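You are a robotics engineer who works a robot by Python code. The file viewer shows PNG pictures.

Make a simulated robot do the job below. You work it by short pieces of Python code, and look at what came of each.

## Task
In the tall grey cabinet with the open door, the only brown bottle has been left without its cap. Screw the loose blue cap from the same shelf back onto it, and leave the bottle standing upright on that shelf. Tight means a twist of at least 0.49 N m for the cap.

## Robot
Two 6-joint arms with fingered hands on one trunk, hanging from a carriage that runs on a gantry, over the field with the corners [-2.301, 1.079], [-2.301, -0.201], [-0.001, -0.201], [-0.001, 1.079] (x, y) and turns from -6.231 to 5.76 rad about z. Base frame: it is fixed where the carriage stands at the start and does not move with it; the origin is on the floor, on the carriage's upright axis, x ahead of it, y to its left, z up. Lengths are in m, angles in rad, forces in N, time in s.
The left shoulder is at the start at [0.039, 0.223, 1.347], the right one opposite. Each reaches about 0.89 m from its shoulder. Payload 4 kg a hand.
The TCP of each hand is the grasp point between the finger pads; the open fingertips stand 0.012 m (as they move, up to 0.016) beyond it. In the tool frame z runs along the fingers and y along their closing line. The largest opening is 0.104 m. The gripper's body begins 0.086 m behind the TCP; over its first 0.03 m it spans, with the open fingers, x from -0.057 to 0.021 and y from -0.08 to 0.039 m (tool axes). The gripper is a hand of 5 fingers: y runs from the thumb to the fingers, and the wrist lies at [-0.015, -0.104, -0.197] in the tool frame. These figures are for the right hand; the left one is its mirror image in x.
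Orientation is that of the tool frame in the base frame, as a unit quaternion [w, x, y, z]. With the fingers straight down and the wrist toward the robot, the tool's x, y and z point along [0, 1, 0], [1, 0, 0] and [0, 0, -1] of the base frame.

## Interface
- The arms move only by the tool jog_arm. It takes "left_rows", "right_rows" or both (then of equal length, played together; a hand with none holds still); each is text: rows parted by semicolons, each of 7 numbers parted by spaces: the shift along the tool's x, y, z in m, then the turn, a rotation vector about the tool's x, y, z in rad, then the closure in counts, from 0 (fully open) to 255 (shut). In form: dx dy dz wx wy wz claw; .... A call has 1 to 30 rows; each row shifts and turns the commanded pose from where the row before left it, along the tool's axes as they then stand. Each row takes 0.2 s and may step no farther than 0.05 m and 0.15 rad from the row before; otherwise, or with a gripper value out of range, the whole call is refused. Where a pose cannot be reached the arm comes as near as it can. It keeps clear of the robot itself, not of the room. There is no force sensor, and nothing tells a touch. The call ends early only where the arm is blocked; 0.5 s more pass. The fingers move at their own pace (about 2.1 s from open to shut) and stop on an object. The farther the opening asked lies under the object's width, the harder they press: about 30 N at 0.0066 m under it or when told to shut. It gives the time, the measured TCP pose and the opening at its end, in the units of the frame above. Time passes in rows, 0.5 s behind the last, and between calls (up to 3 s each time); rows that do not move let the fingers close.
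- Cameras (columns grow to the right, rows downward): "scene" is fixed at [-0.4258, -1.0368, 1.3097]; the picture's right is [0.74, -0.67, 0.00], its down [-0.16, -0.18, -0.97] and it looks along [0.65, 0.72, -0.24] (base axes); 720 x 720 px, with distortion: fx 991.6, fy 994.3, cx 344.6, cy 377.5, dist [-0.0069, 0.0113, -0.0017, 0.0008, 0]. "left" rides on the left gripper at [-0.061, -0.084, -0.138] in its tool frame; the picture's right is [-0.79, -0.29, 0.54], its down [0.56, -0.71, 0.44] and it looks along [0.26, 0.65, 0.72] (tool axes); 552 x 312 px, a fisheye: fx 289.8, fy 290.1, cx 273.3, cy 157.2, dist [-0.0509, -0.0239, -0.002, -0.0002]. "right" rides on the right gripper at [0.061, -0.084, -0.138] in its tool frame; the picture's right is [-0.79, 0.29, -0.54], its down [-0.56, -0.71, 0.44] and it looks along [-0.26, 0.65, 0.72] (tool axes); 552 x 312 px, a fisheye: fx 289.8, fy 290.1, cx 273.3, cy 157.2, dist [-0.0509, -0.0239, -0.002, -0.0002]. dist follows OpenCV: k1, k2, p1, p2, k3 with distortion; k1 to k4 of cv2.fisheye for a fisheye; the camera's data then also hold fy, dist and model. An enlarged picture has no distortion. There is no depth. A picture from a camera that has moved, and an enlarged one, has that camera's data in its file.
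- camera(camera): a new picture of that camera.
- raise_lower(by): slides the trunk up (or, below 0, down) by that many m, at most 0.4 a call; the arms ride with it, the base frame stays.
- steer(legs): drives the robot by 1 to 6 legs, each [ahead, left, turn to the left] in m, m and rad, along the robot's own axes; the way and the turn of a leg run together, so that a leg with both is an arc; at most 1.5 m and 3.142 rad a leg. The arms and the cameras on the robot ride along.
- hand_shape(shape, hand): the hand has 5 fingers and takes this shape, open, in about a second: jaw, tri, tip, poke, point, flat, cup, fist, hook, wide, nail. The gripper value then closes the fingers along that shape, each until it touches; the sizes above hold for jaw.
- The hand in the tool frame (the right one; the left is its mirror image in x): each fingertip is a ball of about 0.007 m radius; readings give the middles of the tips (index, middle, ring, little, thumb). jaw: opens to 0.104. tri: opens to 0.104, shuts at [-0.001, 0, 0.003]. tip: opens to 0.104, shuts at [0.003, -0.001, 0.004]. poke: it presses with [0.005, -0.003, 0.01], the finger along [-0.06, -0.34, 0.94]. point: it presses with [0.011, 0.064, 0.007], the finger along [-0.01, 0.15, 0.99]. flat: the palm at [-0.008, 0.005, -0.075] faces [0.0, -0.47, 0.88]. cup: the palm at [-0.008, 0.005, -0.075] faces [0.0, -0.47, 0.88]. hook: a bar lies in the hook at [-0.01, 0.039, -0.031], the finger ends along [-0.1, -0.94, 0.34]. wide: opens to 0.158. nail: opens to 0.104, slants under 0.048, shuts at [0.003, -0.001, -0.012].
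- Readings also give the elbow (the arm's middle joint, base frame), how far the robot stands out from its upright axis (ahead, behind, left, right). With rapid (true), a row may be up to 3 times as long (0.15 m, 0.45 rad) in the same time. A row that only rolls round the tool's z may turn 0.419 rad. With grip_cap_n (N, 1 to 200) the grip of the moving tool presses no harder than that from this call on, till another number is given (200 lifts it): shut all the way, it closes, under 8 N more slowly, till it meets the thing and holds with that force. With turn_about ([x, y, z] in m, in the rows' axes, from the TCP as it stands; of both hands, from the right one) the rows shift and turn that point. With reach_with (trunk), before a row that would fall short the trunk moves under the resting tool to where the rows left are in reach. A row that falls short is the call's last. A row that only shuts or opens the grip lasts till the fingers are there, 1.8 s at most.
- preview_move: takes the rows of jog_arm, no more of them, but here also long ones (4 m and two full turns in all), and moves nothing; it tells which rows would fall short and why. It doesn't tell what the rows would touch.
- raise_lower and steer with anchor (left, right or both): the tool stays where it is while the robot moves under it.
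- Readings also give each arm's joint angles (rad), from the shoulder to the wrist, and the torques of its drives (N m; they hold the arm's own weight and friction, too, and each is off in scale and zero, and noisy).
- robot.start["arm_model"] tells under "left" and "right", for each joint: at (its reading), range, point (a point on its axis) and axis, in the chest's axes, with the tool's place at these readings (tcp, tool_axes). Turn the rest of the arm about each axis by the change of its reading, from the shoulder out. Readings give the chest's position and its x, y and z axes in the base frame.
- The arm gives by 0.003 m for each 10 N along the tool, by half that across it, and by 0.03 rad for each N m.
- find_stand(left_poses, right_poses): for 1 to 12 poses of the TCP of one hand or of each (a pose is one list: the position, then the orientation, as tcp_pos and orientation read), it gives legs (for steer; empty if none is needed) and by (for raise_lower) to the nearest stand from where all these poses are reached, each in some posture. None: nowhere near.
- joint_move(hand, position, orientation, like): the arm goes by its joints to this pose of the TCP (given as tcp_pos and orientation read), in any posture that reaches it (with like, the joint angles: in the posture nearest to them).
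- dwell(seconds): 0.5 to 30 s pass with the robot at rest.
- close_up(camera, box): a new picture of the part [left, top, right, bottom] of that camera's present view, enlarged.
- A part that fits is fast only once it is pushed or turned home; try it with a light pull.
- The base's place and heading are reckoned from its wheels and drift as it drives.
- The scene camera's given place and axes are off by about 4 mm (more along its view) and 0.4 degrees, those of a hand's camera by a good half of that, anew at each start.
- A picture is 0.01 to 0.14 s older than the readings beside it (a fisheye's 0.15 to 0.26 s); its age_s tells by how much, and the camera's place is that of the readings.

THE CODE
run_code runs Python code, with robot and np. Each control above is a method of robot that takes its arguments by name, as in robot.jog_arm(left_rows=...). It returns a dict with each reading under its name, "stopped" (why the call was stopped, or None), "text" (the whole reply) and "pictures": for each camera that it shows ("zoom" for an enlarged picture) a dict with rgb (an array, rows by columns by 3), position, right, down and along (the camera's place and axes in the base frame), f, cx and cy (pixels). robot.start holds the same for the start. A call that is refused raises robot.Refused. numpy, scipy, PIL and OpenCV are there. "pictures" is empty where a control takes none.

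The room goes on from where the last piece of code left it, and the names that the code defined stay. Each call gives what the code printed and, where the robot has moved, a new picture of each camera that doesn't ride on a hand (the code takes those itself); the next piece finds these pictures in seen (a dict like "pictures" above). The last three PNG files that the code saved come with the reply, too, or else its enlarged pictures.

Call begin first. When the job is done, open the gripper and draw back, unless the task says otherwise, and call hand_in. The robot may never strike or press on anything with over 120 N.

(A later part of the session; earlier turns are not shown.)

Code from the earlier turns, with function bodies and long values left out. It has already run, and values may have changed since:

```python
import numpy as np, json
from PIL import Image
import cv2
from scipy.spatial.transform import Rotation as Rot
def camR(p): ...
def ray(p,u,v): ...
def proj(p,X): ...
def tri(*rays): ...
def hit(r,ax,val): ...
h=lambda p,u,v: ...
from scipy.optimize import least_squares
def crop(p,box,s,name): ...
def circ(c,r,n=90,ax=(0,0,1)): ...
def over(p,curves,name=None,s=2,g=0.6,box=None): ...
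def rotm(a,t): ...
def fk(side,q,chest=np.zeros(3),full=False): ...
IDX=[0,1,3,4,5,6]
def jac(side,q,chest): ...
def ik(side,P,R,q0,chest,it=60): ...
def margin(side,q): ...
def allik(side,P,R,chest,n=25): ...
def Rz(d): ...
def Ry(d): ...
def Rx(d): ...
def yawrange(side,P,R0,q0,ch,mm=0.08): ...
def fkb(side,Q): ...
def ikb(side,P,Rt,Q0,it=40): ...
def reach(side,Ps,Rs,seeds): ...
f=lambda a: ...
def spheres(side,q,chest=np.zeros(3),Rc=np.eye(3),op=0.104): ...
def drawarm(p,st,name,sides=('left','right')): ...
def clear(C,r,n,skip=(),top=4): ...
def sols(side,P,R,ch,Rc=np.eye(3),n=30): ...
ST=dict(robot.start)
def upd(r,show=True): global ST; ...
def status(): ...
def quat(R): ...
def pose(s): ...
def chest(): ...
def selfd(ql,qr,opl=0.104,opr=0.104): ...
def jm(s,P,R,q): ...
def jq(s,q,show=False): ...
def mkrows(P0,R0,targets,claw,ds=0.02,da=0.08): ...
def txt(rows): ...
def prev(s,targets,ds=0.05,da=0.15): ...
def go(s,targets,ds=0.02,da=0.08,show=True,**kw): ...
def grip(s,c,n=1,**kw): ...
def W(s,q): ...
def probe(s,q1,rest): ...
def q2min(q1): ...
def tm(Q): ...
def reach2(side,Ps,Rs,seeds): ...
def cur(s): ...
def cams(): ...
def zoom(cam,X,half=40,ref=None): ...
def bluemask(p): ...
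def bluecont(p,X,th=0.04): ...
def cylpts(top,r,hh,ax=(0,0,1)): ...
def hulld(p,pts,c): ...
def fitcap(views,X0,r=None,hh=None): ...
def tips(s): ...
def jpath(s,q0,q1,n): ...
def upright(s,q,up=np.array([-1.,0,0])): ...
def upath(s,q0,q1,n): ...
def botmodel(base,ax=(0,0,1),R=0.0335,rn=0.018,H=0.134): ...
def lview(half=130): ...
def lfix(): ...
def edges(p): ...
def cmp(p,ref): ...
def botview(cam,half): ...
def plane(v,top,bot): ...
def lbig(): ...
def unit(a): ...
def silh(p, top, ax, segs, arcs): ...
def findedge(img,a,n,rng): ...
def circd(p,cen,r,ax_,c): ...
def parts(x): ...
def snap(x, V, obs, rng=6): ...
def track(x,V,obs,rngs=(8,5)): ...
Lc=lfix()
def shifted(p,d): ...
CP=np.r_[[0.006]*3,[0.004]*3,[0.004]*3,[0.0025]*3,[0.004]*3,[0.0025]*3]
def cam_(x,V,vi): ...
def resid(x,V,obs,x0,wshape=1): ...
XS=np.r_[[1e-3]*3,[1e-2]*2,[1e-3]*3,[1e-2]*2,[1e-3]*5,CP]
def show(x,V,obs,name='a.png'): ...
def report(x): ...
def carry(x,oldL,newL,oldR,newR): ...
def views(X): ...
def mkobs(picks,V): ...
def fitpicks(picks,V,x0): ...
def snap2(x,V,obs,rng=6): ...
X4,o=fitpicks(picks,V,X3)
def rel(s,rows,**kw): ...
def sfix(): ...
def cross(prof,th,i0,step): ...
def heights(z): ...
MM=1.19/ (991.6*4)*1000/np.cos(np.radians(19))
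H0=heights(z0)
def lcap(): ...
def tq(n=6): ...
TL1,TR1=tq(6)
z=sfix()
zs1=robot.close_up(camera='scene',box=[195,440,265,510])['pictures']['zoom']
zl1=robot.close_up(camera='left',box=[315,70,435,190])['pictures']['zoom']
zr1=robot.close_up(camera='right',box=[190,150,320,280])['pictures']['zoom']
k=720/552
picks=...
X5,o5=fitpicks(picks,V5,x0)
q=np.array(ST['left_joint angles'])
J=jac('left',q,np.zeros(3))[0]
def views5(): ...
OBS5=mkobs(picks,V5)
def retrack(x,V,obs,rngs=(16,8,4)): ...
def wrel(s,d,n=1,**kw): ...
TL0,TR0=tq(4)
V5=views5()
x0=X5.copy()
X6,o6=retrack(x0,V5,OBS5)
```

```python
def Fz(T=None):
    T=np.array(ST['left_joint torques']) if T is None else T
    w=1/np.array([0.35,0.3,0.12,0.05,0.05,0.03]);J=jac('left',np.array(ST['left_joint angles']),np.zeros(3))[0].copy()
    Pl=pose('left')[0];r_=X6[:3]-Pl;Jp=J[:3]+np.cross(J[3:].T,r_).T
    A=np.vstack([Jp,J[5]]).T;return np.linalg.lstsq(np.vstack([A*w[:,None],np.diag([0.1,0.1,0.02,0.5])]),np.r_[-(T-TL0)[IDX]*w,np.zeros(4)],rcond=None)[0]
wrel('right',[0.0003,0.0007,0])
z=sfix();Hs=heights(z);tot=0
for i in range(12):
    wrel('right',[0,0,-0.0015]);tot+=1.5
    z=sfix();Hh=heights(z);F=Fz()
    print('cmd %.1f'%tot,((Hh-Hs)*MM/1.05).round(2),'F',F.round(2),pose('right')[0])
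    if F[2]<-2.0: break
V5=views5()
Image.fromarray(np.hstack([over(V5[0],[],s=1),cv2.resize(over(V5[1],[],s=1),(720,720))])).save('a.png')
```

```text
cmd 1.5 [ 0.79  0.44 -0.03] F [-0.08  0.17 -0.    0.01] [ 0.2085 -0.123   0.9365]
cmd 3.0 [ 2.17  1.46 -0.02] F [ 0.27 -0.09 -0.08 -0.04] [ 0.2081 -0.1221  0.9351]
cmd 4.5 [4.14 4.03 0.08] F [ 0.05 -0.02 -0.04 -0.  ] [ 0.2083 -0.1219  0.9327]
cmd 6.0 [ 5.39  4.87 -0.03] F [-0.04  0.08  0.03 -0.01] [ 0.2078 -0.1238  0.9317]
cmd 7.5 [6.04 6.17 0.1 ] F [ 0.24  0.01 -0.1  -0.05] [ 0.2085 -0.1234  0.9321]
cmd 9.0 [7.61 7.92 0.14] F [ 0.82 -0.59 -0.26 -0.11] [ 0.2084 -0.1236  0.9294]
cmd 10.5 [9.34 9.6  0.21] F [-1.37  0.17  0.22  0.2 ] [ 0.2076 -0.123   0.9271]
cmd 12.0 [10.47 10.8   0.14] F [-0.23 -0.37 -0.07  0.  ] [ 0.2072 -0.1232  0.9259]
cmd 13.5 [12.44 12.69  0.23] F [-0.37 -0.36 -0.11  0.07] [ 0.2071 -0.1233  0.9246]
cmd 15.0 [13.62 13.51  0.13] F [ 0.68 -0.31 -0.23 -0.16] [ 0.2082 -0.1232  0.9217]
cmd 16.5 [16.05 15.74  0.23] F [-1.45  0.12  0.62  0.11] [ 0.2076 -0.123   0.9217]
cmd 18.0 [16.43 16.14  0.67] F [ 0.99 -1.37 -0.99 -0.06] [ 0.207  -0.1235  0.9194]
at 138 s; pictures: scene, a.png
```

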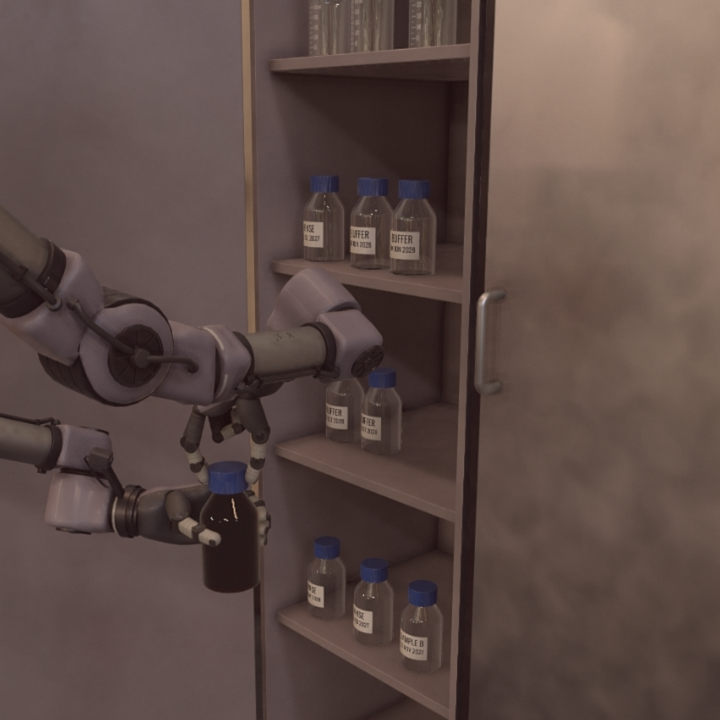

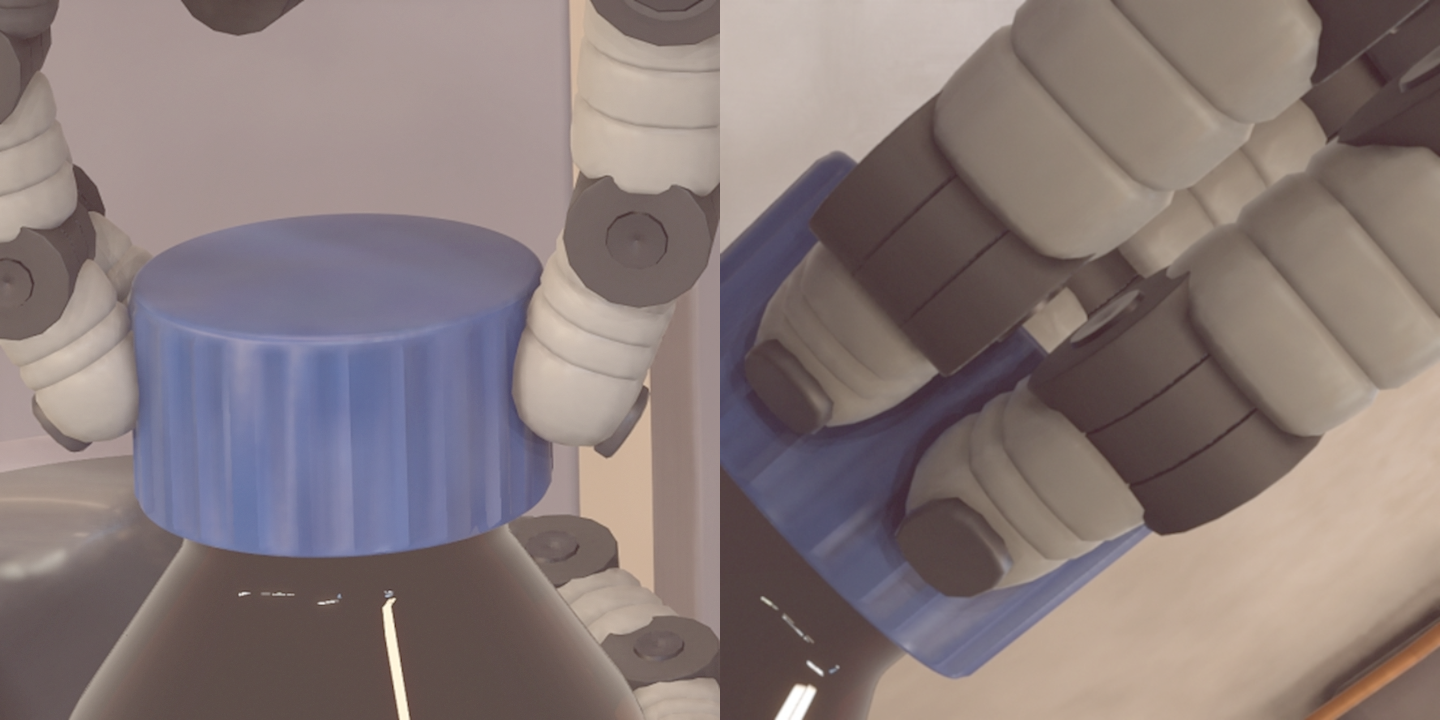

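```python
def state(tag=''):
    z=sfix();Hh=heights(z);T=tq(2)[0];F=Fz(T);d=(Hh-Hs)*MM/1.05
    print(tag,'cap-bottle depth %.2f'%((d[0]+d[1])/2-d[2]),d.round(2),'F,Tz',F.round(2),'R',pose('right')[0],'w',ST['right_gripper_width'],ST['left_gripper_width']);return z
state('now')
for i in range(2):
    wrel('right',[0,0,-0.0012]);z=state('press')
    if Fz()[2]<-2.5: break
Image.fromarray(over(z,[],s=1)).save('a.png')
```

```text
now cap-bottle depth 15.62 [16.43 16.15  0.67] F,Tz [-0.52 -0.82 -1.02  0.07] R [ 0.2071 -0.1235  0.9195] w 0.0389 0.0471
press cap-bottle depth 15.59 [17.09 16.32  1.11] F,Tz [-1.96  0.76 -2.93  0.25] R [ 0.209  -0.1233  0.919 ] w 0.0396 0.0475
at 141 s; pictures: scene, a.png
```

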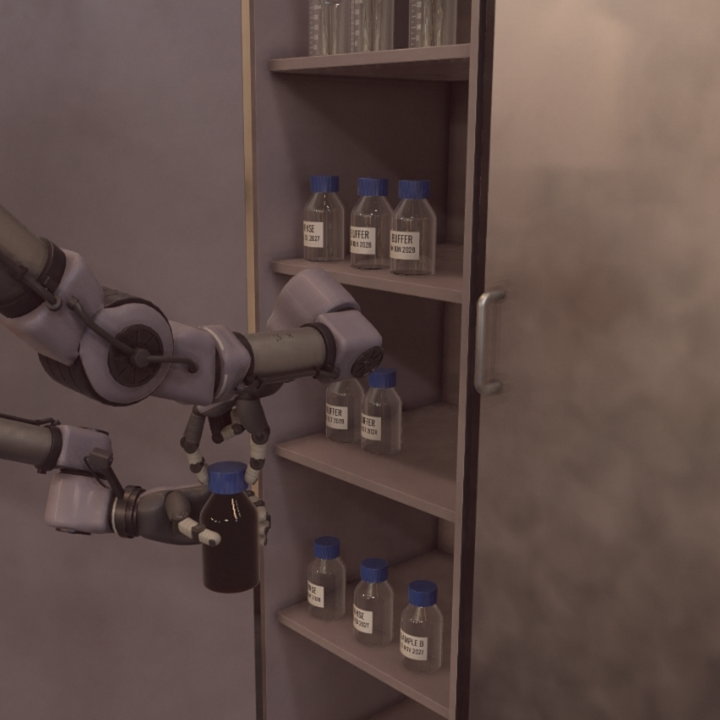

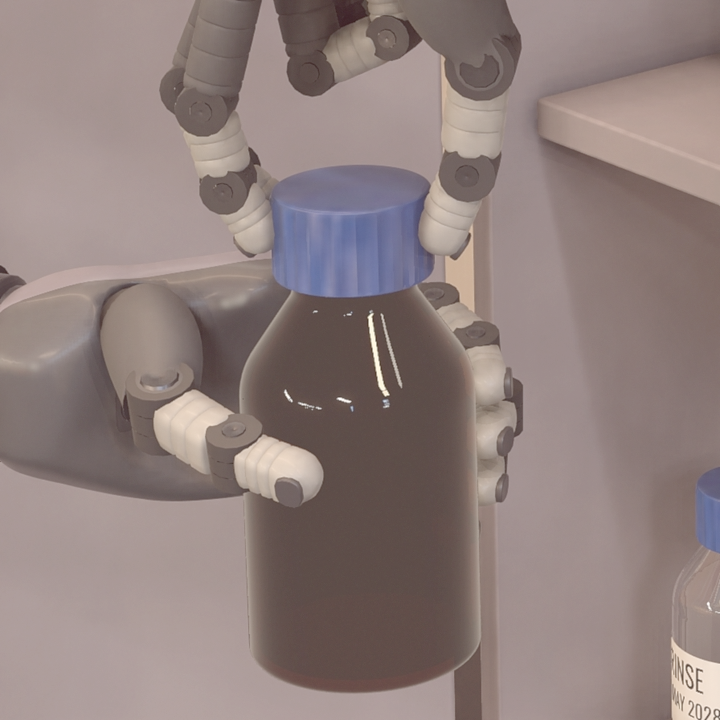

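```python
def yawR(): R=pose('right')[1];return np.degrees(np.arctan2(R[1,1],R[0,1]))
def turn(deg,feed=0.0,step=5.0,**kw):
    n=max(1,int(np.ceil(abs(deg)/step)));return rel('right',[[0,0,feed/n,0,0,np.radians(deg)/n]]*n+[[0]*6],**kw)
print(robot.preview_move(right_rows=txt([[0,0,0.0001,0,0,np.radians(5),255]]*18))['text'])
ims=[];TOT=0
for i in range(3):
    turn(26,0.0003);TOT+=26
    z=state('yaw %.1f'%yawR());ims.append(over(z,[],s=1)[:480,120:600])
    if np.abs(Fz()[:3]).max()>10: break
Image.fromarray(np.hstack(ims)).save('a.png');print(ST['right_joint angles'],ST['right_fingertips'])
```

```text
every row is in reach
right fingertips at the last pose, as now bent (base frame): [[0.224, -0.102, 0.913], [0.236, -0.115, 0.913], [0.222, -0.148, 0.982], [0.23, -0.162, 0.988], [0.187, -0.141, 0.914]]
yaw 102.7 cap-bottle depth 16.59 [18.6  16.3   0.86] F,Tz [ 0.68 -1.49 -2.52  0.  ] R [ 0.209  -0.1235  0.9189] w 0.0387 0.0475
yaw 76.8 cap-bottle depth 18.97 [23.04 16.7   0.9 ] F,Tz [ 0.57 -1.68 -2.85  0.03] R [ 0.2089 -0.123   0.9184] w 0.0388 0.0477
yaw 50.5 cap-bottle depth 34.61 [54.06 17.75  1.29] F,Tz [ 0.42 -2.6  -3.12  0.12] R [ 0.2077 -0.1231  0.9184] w 0.0387 0.0475
[0.255, -0.079, 0.0, 1.536, -2.726, 1.365, 2.274] [[0.0085, 0.0261, 0.0036], [-0.0101, 0.0262, 0.0042], [-0.0273, -0.004, -0.065], [-0.0429, -0.0074, -0.0707], [-0.001, -0.0273, 0.0031]]
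at 149 s; pictures: scene, a.png
```

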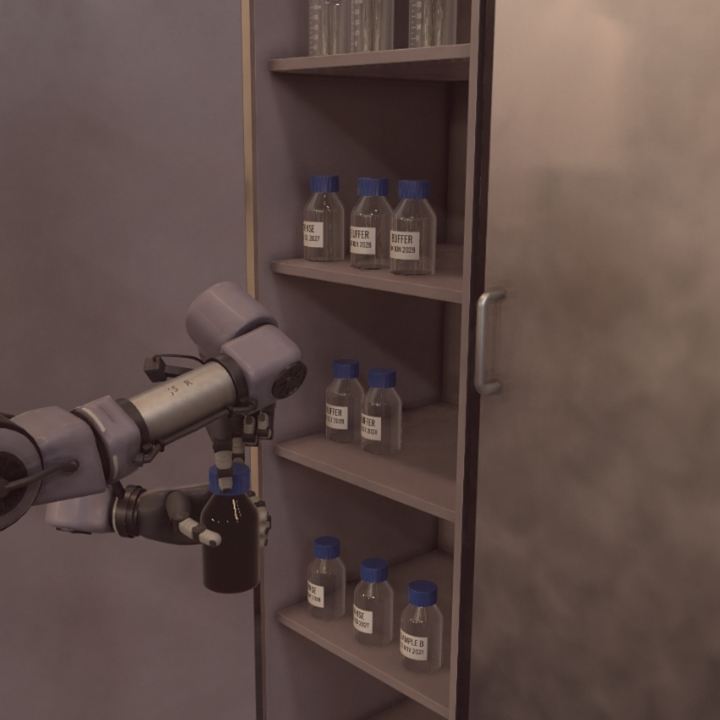

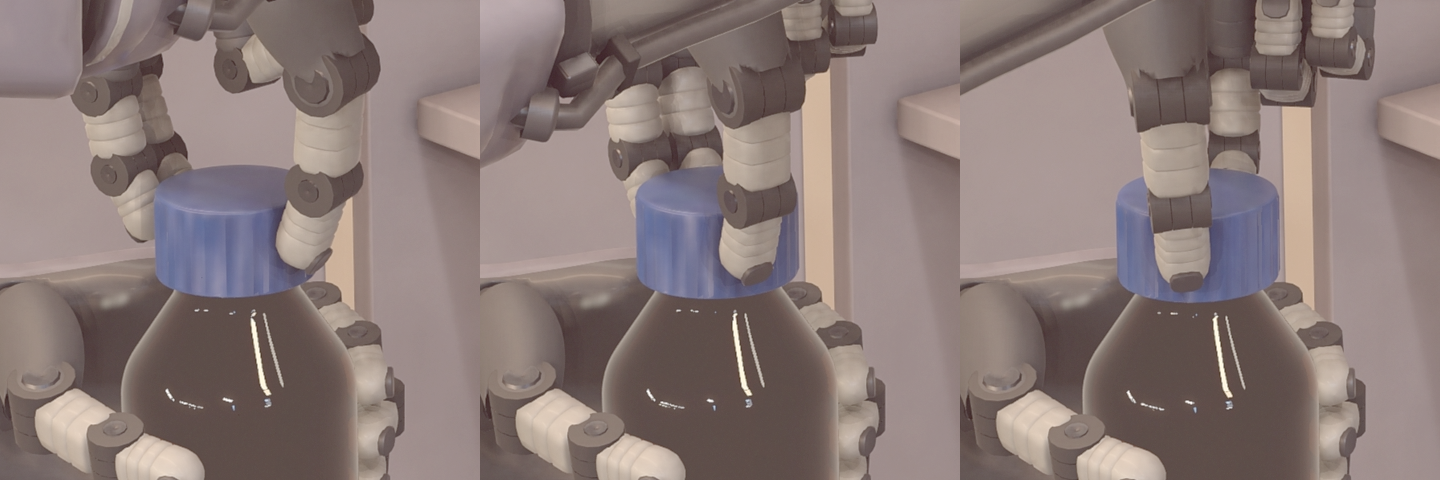

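```python
def state(tag='',n=2):
    z=sfix();Hh=heights(z);T=tq(n)[0];F=Fz(T);d=(Hh-Hs)*MM/1.05
    print(tag,'rim depth %.2f top depth %.2f bottle %.2f'%(d[1]-d[2],d[0]-d[2],d[2]),'F,Tz',F.round(2),'R',pose('right')[0],'w',ST['right_gripper_width'],ST['left_gripper_width']);return z
wrel('right',[0,0,0.001])
grip('right',95,2)
za=state('open')
turn(-78,step=8)
zb=state('back yaw %.1f'%yawR())
Image.fromarray(np.hstack([over(za,[],s=1),over(zb,[],s=1)])).save('a.png')
C1=cams()
```

```text
right w 0.0647 [[0.0085, 0.0399, 0.0049], [-0.01, 0.0392, 0.0039], [-0.0258, -0.0069, -0.0564], [-0.0419, -0.0096, -0.0619], [0.0001, -0.0409, 0.0042]]
open rim depth 3960.80 top depth 115.74 bottle 0.07 F,Tz [-0.01  0.23 -0.2  -0.01] R [ 0.208  -0.1259  0.9169] w 0.0647 0.0476
back yaw 128.5 rim depth 15.47 top depth 16.95 bottle 0.60 F,Tz [ 0.06  0.03 -0.16 -0.01] R [ 0.2079 -0.1258  0.9172] w 0.0647 0.0473
at 157 s; pictures: scene, a.png, cams.png
```

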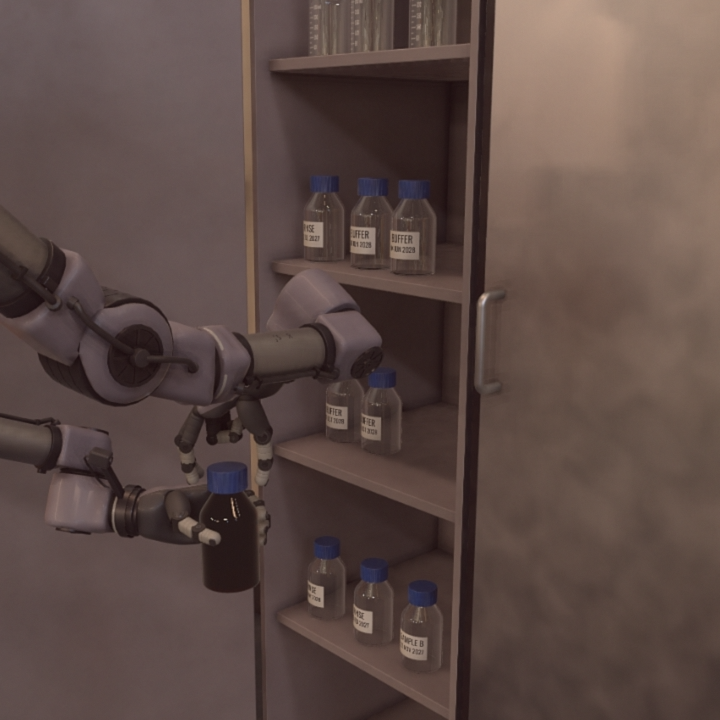

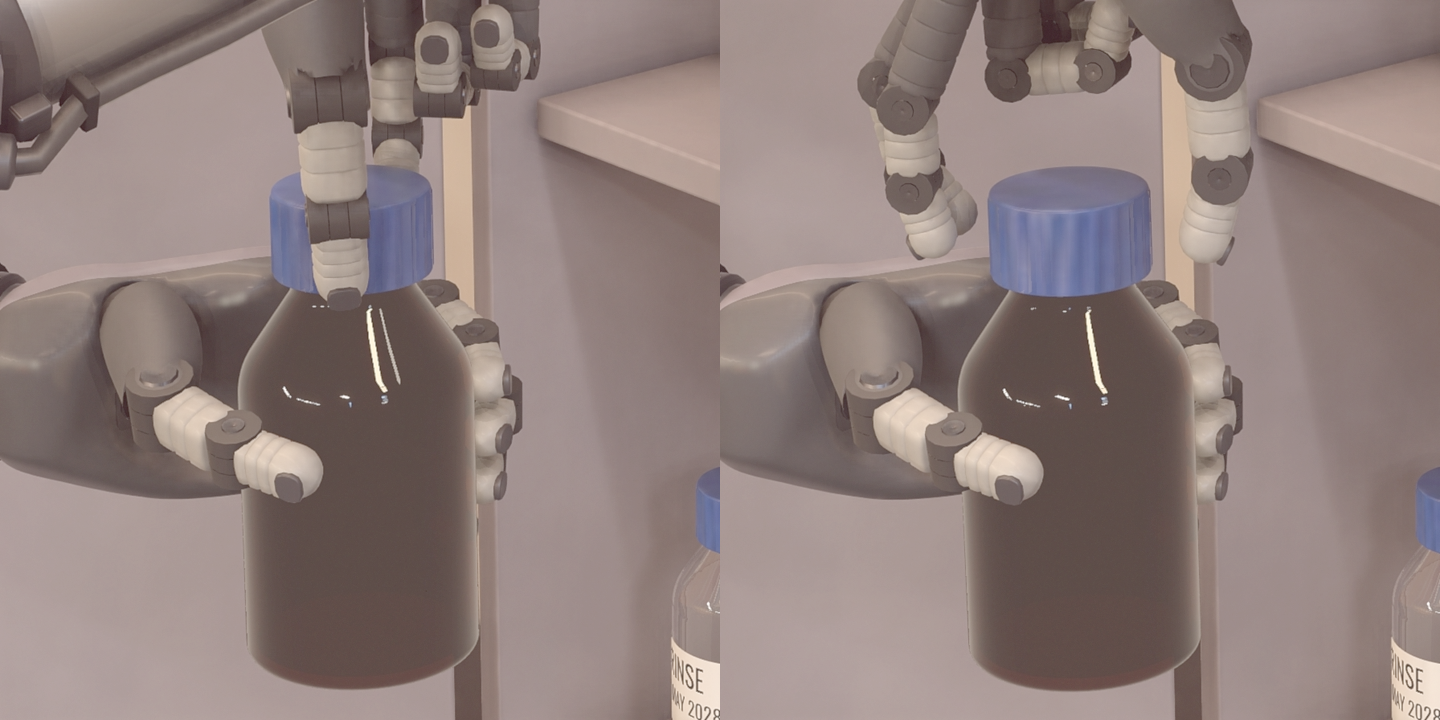

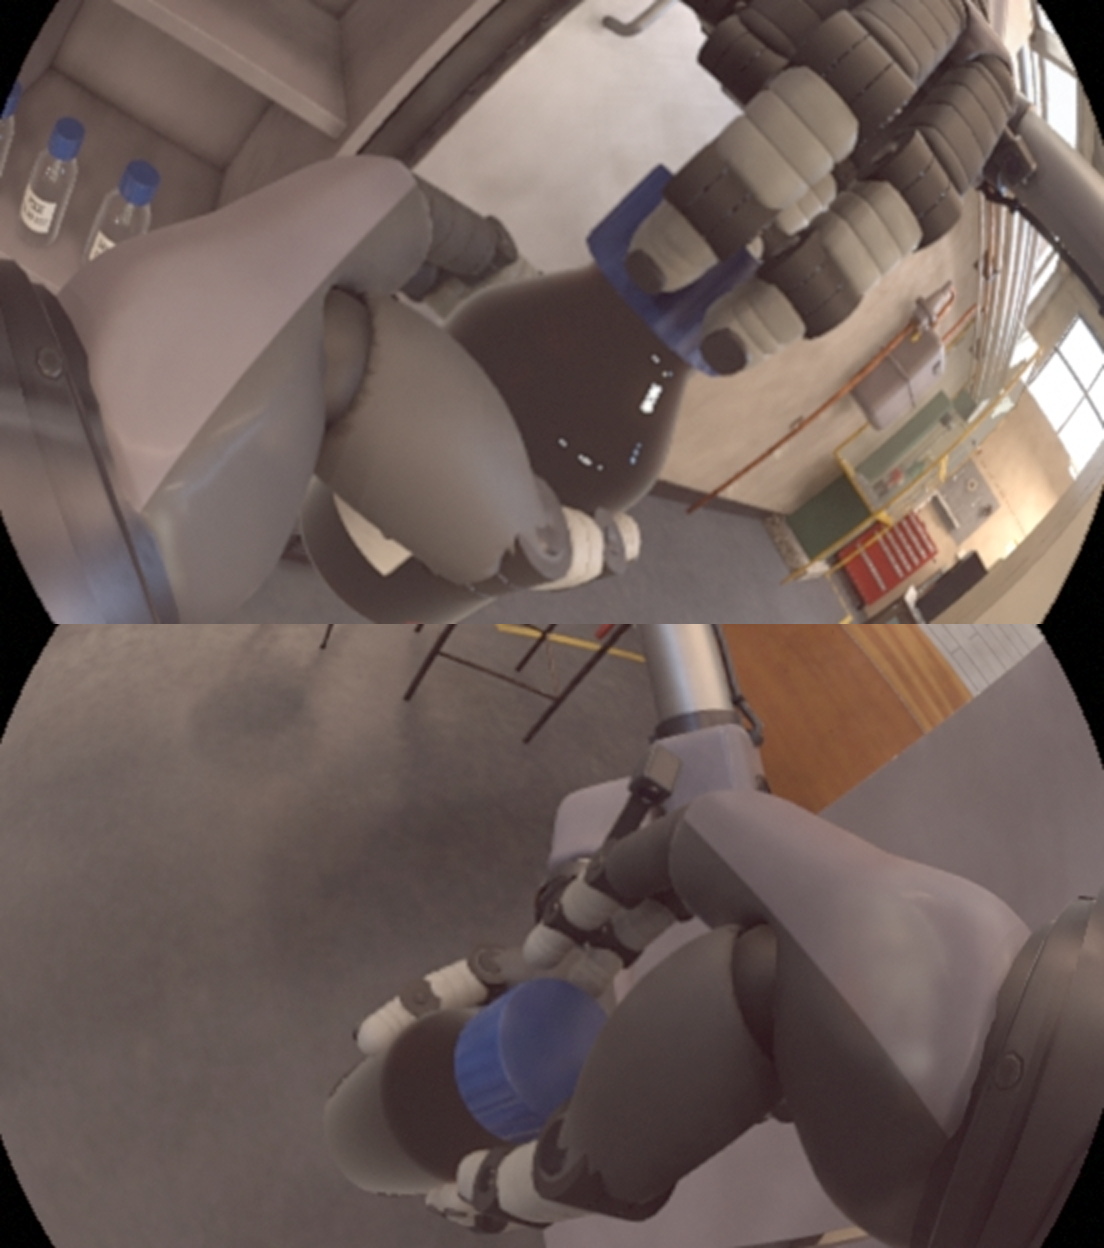

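```python
def stroke(force=25,parts_=3,deg=78,lim=0.45):
    global TOT
    grip('right',140,2,grip_cap_n=force);grip('right',255,3)
    rel('right',[[0,0,0.0008,0,0,0],[0]*6])
    ims=[];z=state('gripped');ims.append(over(z,[],s=1)[:480,180:540]);done=0
    for i in range(parts_):
        turn(deg/parts_,0.0003*3/parts_*deg/78);TOT+=deg/parts_;done+=deg/parts_
        T=tq(3);F=Fz(T[0]);print('  total %.0f yaw %.1f'%(TOT,yawR()),'F,Tz',F.round(2),'Rtq',T[1][3:].round(2),'w',ST['right_gripper_width'],ST['left_gripper_width'])
        ims.append(over(sfix(),[],s=1)[:480,180:540])
        if np.abs(F[:3]).max()>12 or abs(F[3])>lim: print('  resistance');return ims,done,True
    return ims,done,False
def unwind(deg):
    rel('right',[[0,0,-0.0008,0,0,0],[0]*6]);grip('right',95,2);turn(-deg,step=8);return state('back yaw %.1f'%yawR())
wrel('right',[0,0.0025,0])
rows_=[]
for k_ in range(2):
    ims,done,res=stroke();rows_.append(np.hstack(ims+[np.zeros_like(ims[0])]*(4-len(ims))))
    if res: break
    zb=unwind(done)
Image.fromarray(np.vstack(rows_)).save('a.png')
Image.fromarray(np.hstack([over(sfix(),[],s=1),cv2.resize(cmp(lfix(),Lc),(720,720))])).save('b.png')
```

```text
right w 0.0469 [[0.008, 0.0308, 0.0039], [-0.01, 0.0311, 0.0039], [-0.0258, -0.0069, -0.0564], [-0.0419, -0.0096, -0.0619], [-0.0004, -0.0316, 0.0029]]
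right w 0.0363 [[0.0072, 0.0253, 0.0038], [-0.0095, 0.0275, 0.0039], [-0.0253, -0.0064, -0.0604], [-0.0422, -0.0103, -0.0659], [0.0, -0.0265, 0.0024]]
gripped rim depth 14.88 top depth 17.23 bottle 0.40 F,Tz [-0.37 -0.04  0.05  0.06] R [ 0.2088 -0.121   0.917 ] w 0.0363 0.0477
  total 104 yaw 102.3 F,Tz [ 0.12 -1.01 -0.75  0.02] Rtq [ 5.42  0.84 -0.11  0.04] w 0.0356 0.0477
  total 130 yaw 76.3 F,Tz [ 1.58 -2.36 -1.58 -0.04] Rtq [ 5.7   0.62 -0.61  0.  ] w 0.0358 0.0477
  total 156 yaw 50.6 F,Tz [ 1.08 -3.88 -0.89 -0.02] Rtq [ 5.79  0.45 -0.69 -0.02] w 0.036 0.0478
right w 0.0652 [[0.0083, 0.0402, 0.0039], [-0.0099, 0.0398, 0.0045], [-0.0255, -0.006, -0.0564], [-0.0427, -0.0103, -0.0621], [-0.0004, -0.0409, 0.0032]]
back yaw 128.5 rim depth 15.55 top depth 18.11 bottle 0.75 F,Tz [ 0.1   0.1  -0.17 -0.02] R [ 0.2081 -0.1202  0.9162] w 0.0652 0.0478
right w 0.0466 [[0.008, 0.0314, 0.0047], [-0.0107, 0.0311, 0.0044], [-0.0265, -0.0078, -0.0551], [-0.0418, -0.0103, -0.0616], [-0.0002, -0.0307, 0.0028]]
right w 0.0374 [[0.0079, 0.0253, 0.0043], [-0.0097, 0.0275, 0.0037], [-0.0268, -0.0055, -0.0639], [-0.0425, -0.009, -0.0683], [-0.0001, -0.027, 0.0038]]
gripped rim depth 15.28 top depth 19.72 bottle 0.68 F,Tz [ 0.27  0.85 -1.49 -0.  ] R [ 0.2078 -0.1206  0.915 ] w 0.0379 0.0478
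  total 182 yaw 102.5 F,Tz [ 2.17 -1.32 -2.03 -0.11] Rtq [ 5.54  0.73 -0.53 -0.01] w 0.0355 0.0478
  total 208 yaw 76.6 F,Tz [ 1.85 -2.09 -1.73  0.04] Rtq [ 5.67  0.56 -0.96 -0.04] w 0.0355 0.0479
  total 234 yaw 50.5 F,Tz [ 2.44 -4.45 -1.28  0.07] Rtq [ 5.89  0.13 -1.29 -0.09] w 0.0355 0.0479
right w 0.0644 [[0.0095, 0.0406, 0.0042], [-0.0099, 0.04, 0.0036], [-0.0258, -0.007, -0.0551], [-0.0424, -0.0092, -0.0626], [0.0, -0.0407, 0.0036]]
back yaw 128.3 rim depth 16.14 top depth 19.88 bottle 0.45 F,Tz [ 0.17  0.06 -0.14 -0.04] R [ 0.2071 -0.1216  0.9144] w 0.0644 0.0477
at 201 s; pictures: scene, a.png, b.png
```

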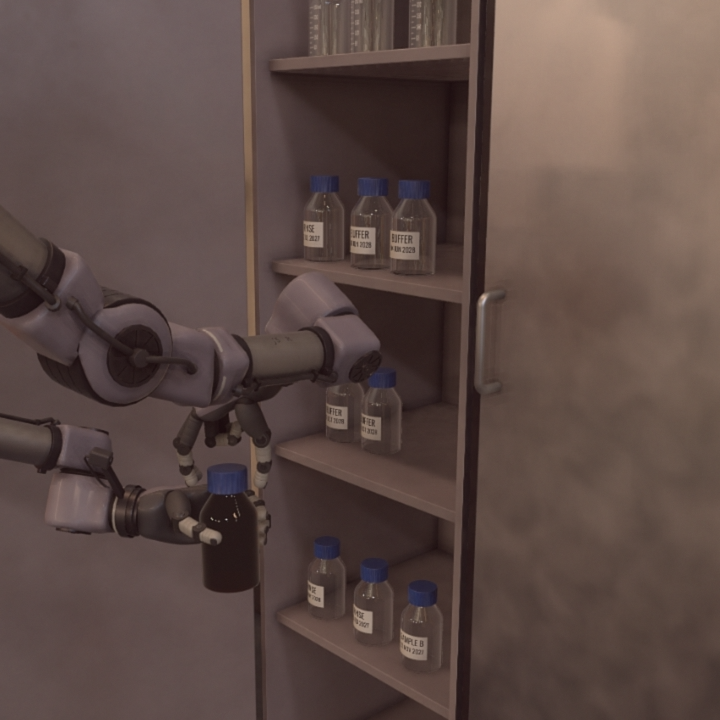

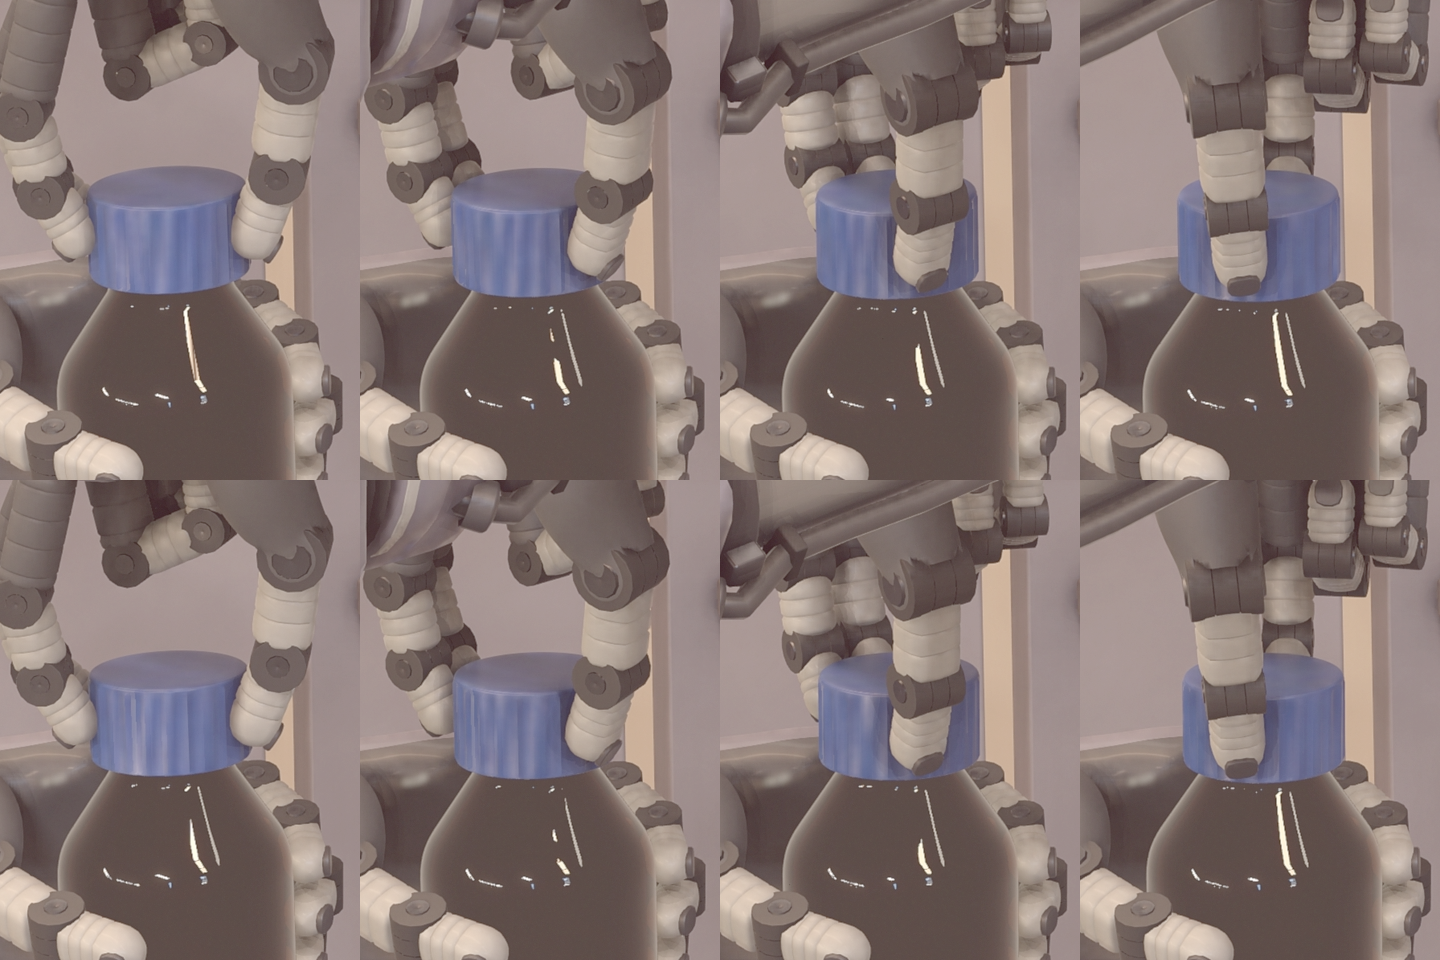

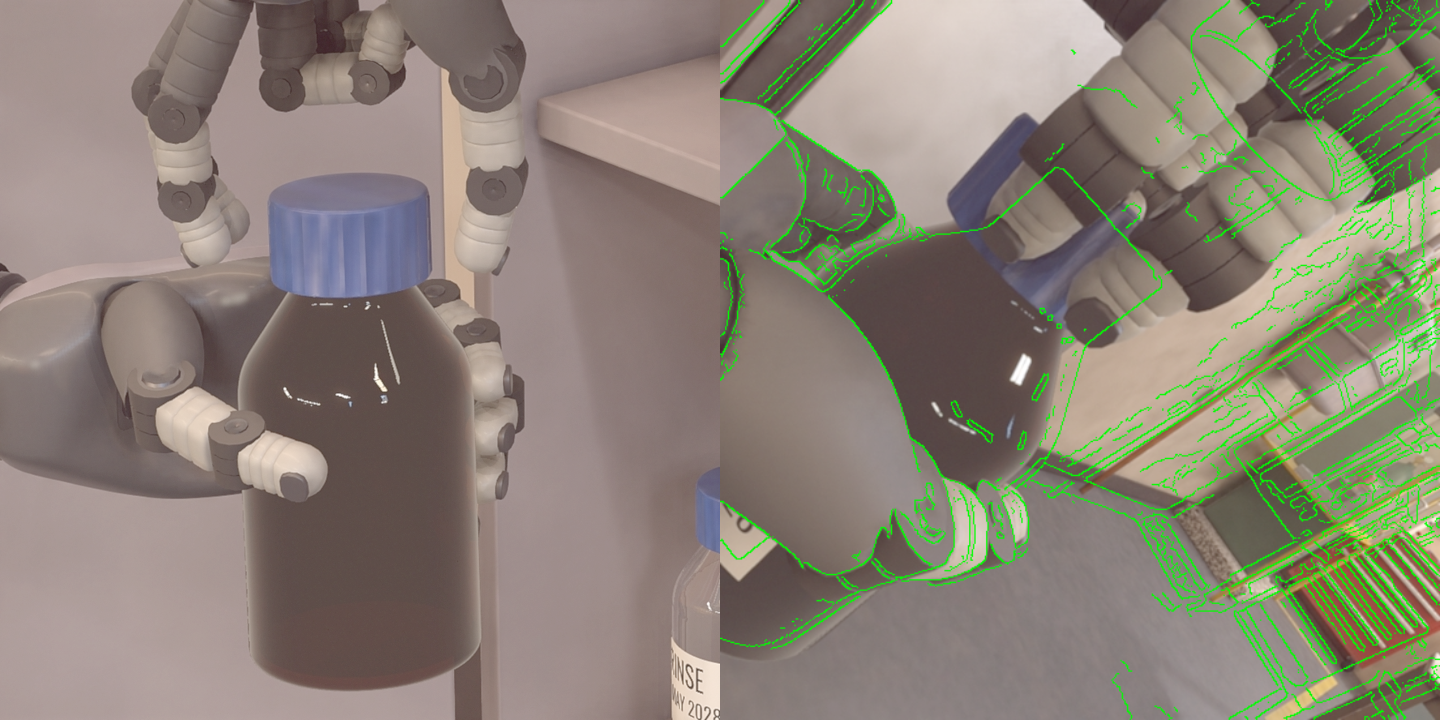

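```python
cu=lambda c,b:robot.close_up(camera=c,box=b)['pictures']['zoom']
def views7(): return [sfix(),cu('left',[270,60,430,220]),cu('left',[140,60,392,312]),cu('right',[130,122,320,312])]
CAMI=[0,1,1,2]
V7=views7();x0=X6.copy();x0[3:5]=np.radians([2,4]);x0[8:10]=x0[3:5];x0[0:3]+=[0.001,0.003,0];x0[5:8]=x0[0:3]+unit(x0[3:5])*0.007
show(x0,V7,[])
```

```text
at 201 s; pictures: a.png
```

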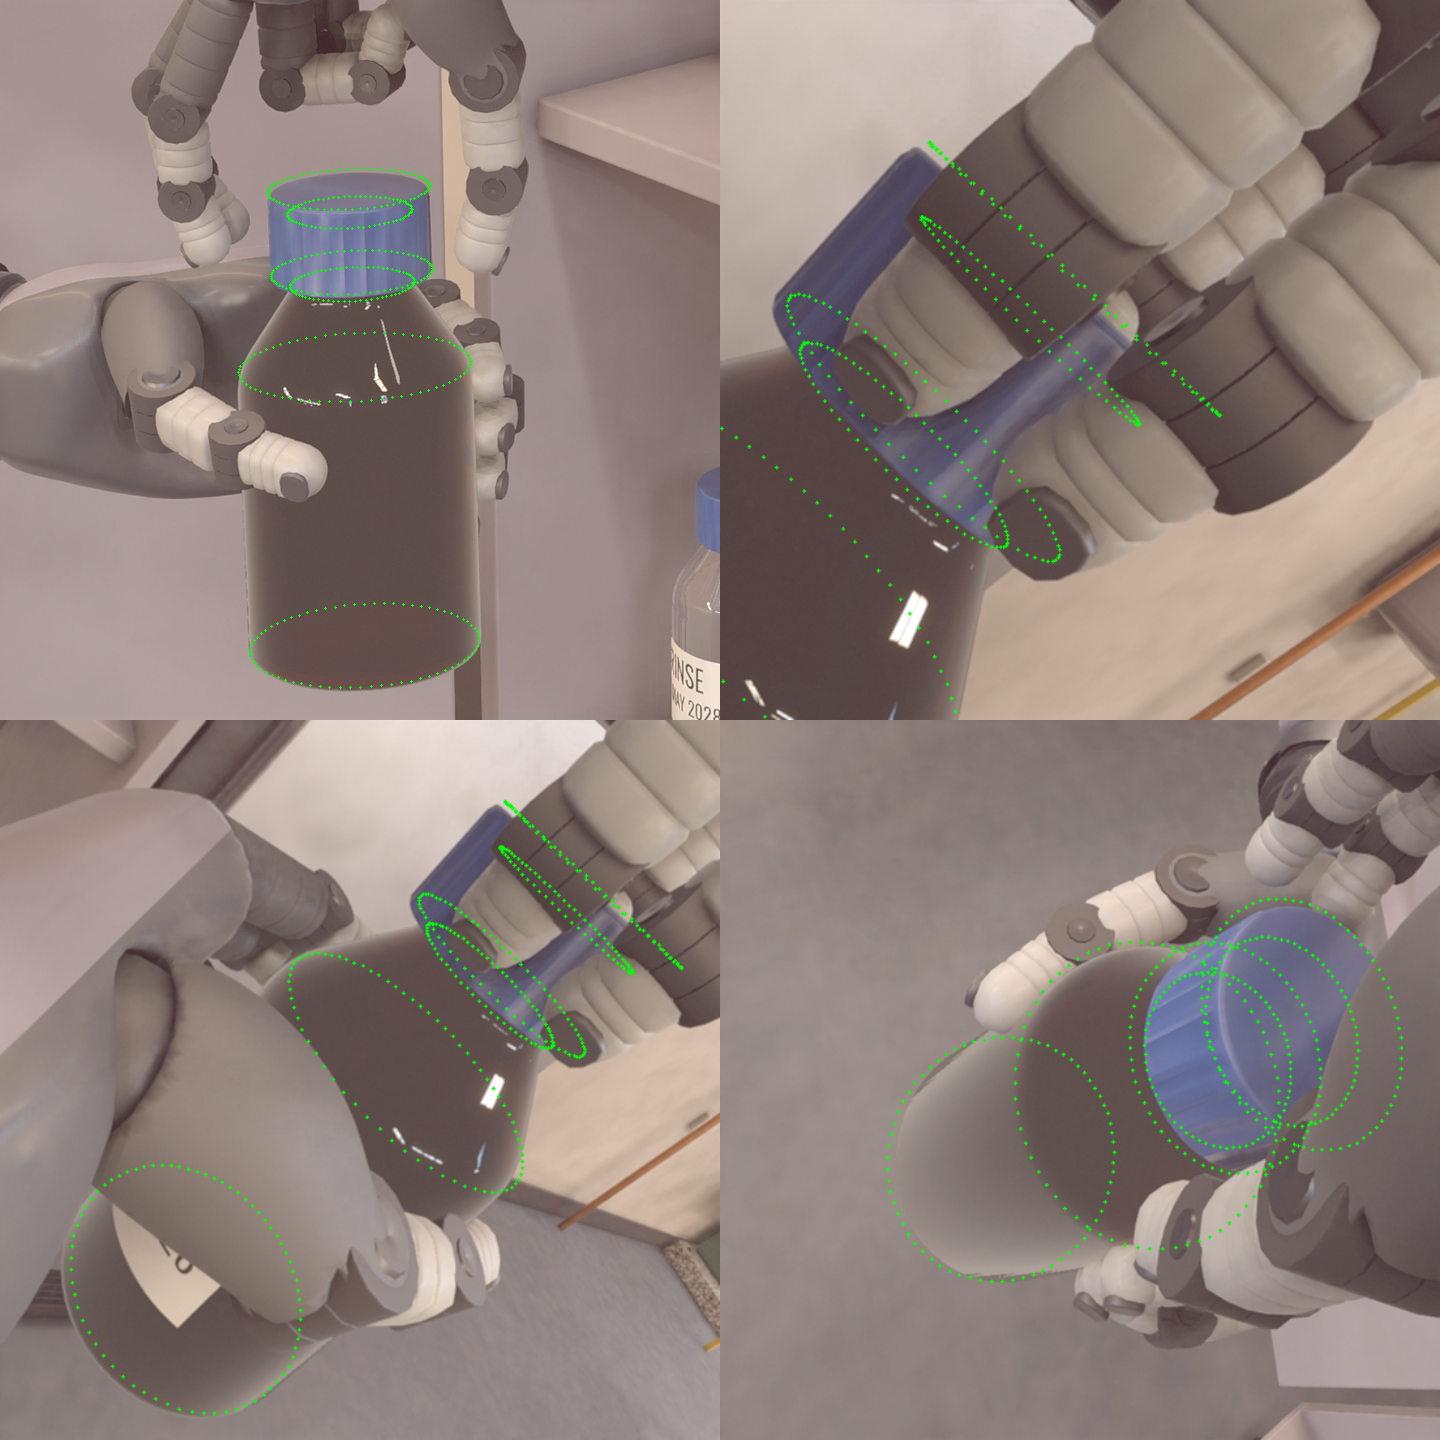

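```python
def expand(y):  # capped bottle: cap top(3), axis(2), cap top above mouth(1), cameras(18)
    a=unit(y[3:5]);return np.r_[y[:3]-a*y[5],y[3:5],y[:3],y[3:5],SHAPE,y[6:]]
SHAPE=np.array([0.0184,0.0343,0.1354,0.0237,0.0252])
YS=np.r_[[1e-3]*3,[1e-2]*2,1e-3,CP]
def fitcapped(y,V,obs,rngs=(4,),first=True):
    fr=lambda y,o:resid(expand(y),V,o,expand(y))
    if first: y=least_squares(fr,y,args=(obs,),loss='soft_l1',f_scale=1.5,x_scale=YS,max_nfev=25).x
    for rng in rngs:
        o=snap2(expand(y),V,obs,rng);y=least_squares(fr,y,args=(o,),loss='soft_l1' if rng>5 else 'cauchy',f_scale=1.5,x_scale=YS,max_nfev=20).x
    print('cap top',y[:3],'tilt',np.degrees(y[3:5]).round(2),'top over mouth %.1f mm'%(y[5]*1000),'cam',(y[6:]/CP).round(1));return y,o
picks7=[(0,'cap',[(269,215),(270,260),(430,210),(431,260),(350,174),(310,177),(390,175),(350,296),(310,292),(400,290)]),
(0,'captop',[(310,208),(350,210),(390,205)]),
(0,'body',[(239,395),(245,550),(249,630),(478,560),(481,630),(365,690),(300,682),(430,679)]),
(1,'cap',[(70,282),(110,234),(160,178),(185,153),(54,315)]),
(1,'capbot',[(62,338),(110,398),(170,462),(230,516)]),
(2,'cap',[(425,158),(460,119),(485,92)]),
(2,'body',[(63,540),(72,595),(108,652),(160,689),(215,695),(260,678),(300,646),(272,266)]),
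(3,'cap',[(490,222),(450,258),(428,300),(425,345),(445,400),(480,435),(535,193),(580,185)]),
(3,'captop',[(510,225),(497,270),(505,325),(535,372)]),
(3,'body',[(168,445),(178,495),(210,540),(260,559),(330,555),(185,385),(230,338)])]
OBS7=mkobs(picks7,V7)
Y7,o7=fitcapped(np.r_[x0[5:10],0.007,X6[15:]],V7,OBS7);show(expand(Y7),V7,o7);print(pose('right'))
```

```text
cap top [ 0.211  -0.1153  0.9249] tilt [2.26 4.56] top over mouth 6.5 mm cam [ 0.4 -0.5 -0.3 -0.4  0.   0.5 -0.4 -0.2 -0.3 -0.2  0.3  0.4 -0.   0.1 -0.1  0.1 -0.4 -0.4]
(array([ 0.2071, -0.1216,  0.9144]), array([[-0.7861, -0.6181, -0.0013],
       [-0.6181,  0.7861,  0.0038],
       [-0.0013,  0.0038, -1.    ]]))
at 201 s; pictures: a.png
```

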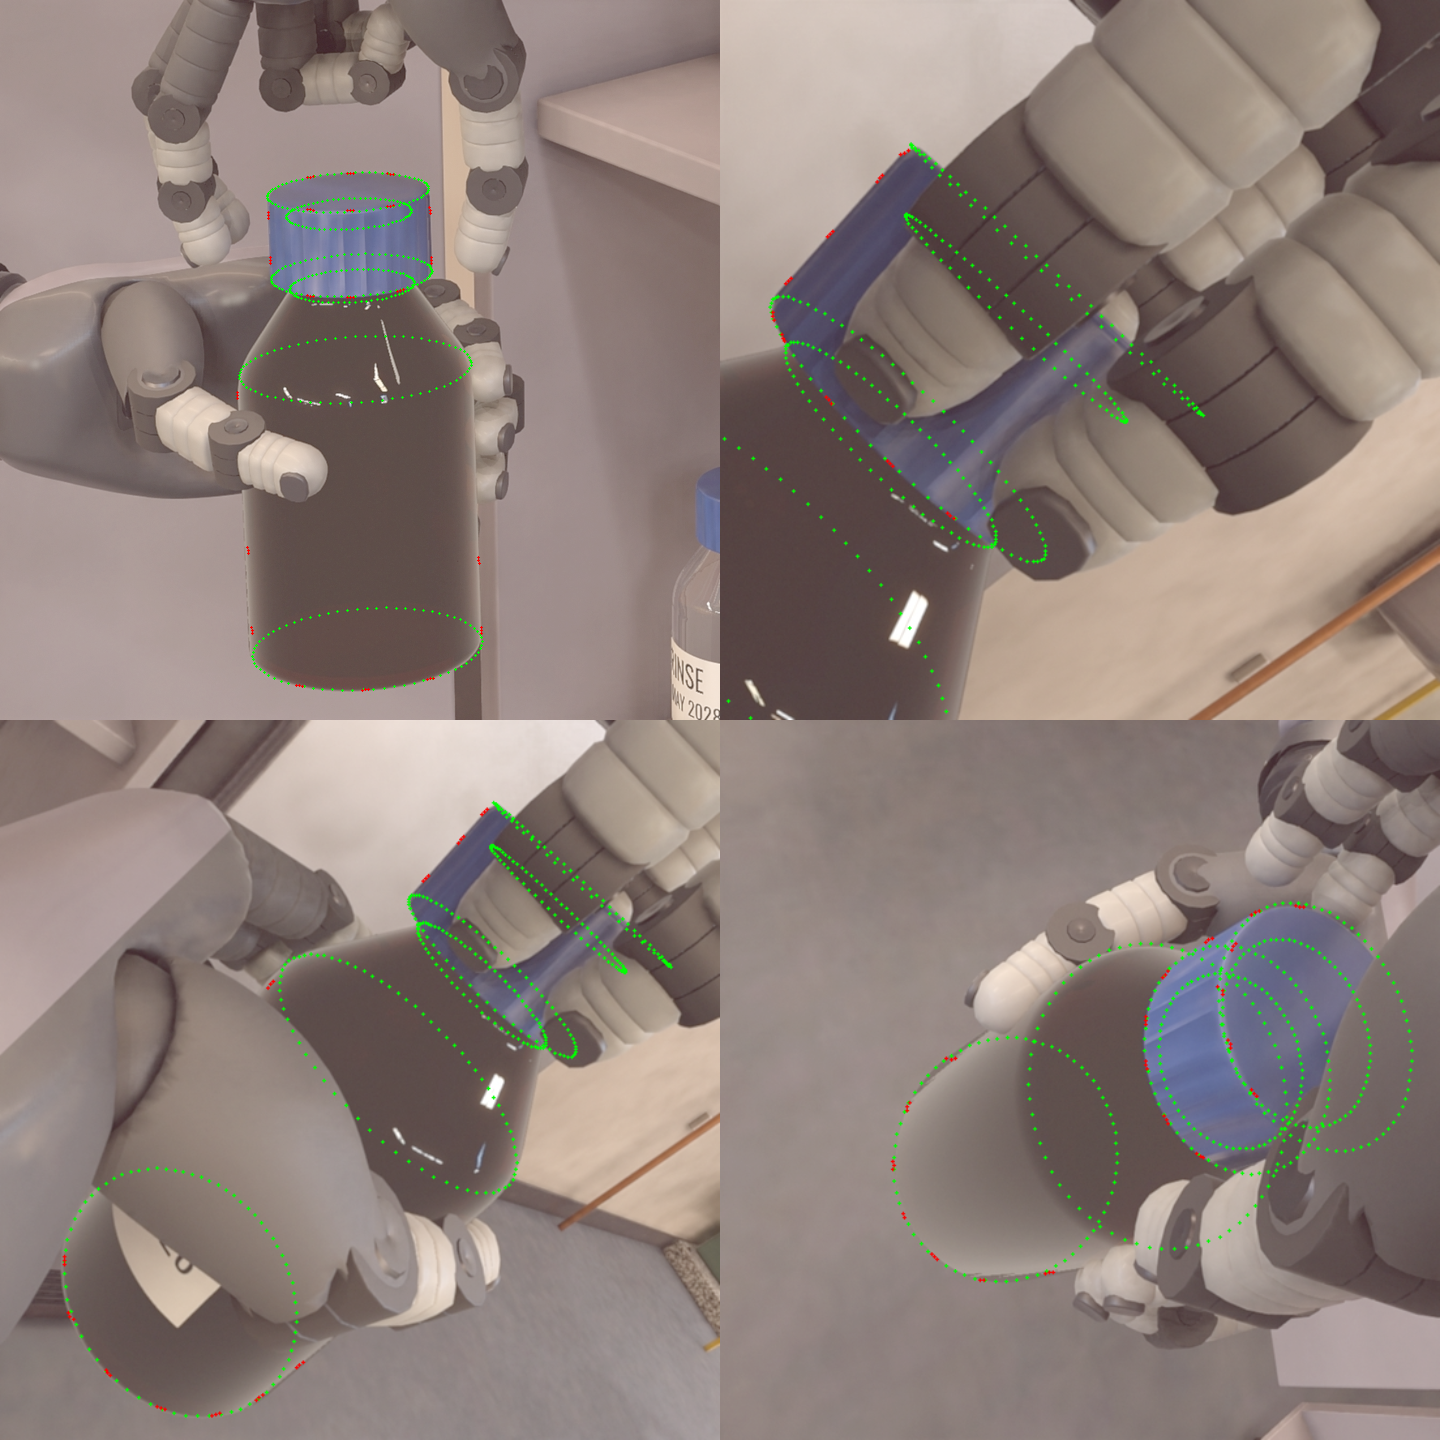

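```python
def relevel(Y,shift):
    oL=pose('left');aw=unit(Y[3:5]);dR=Rot.from_rotvec(np.cross(aw,[0,0,1.])).as_matrix();c=Y[:3]-aw*0.01
    tg=[(c+np.array(shift)+dR@(oL[0]-c),dR@oL[1])];prev('left',tg);go('left',tg,da=0.02)
    Y=Y.copy();Y[:3]=c+shift+np.array([0,0,0.01]);Y[3:5]=0;return Y
Y8=relevel(Y7,[-0.0022,-0.003,-0.001])
TL0,TR0=tq(6);print(TL0)
V7=views7();Y8,o8=fitcapped(Y8,V7,OBS7,(12,6,4),False);show(expand(Y8),V7,o8,'b.png');print(pose('right')[0],Y8[:3]-pose('right')[0])
Lc=lfix()
```

```text
1 rows: every row is in reach
left fingertips at the last pose, as now bent (base frame): [[0.241, -0.141, 0.862], [0.244, -0.137, 0.845], [0.246, -0.131, 0.827], [0.248, -0.114, 0.809], [0.175, -0.137, 0.849]]
left at [ 0.21   -0.1357  0.8514] err mm [-1.5  1.3 -0.5] deg [ 0.12  0.23 -0.  ] w 0.0475 q [0.246, -0.14, 0.0, 0.99, 1.602, -0.857, -0.552] chest z 1.3715
[12.3217 -5.7367  0.0467  8.8633  0.9633 -0.425   0.0117]
cap top [ 0.2092 -0.1166  0.9216] tilt [-0.07  0.31] top over mouth 6.7 mm cam [ 0.2 -0.5 -0.2 -0.4 -0.1  0.4 -0.3 -0.2 -0.1 -0.4  0.6  0.5  0.   0.2 -0.1  0.3 -0.4 -0.8]
[ 0.2072 -0.1216  0.9144] [0.002  0.005  0.0072]
at 206 s; pictures: scene, b.png
```

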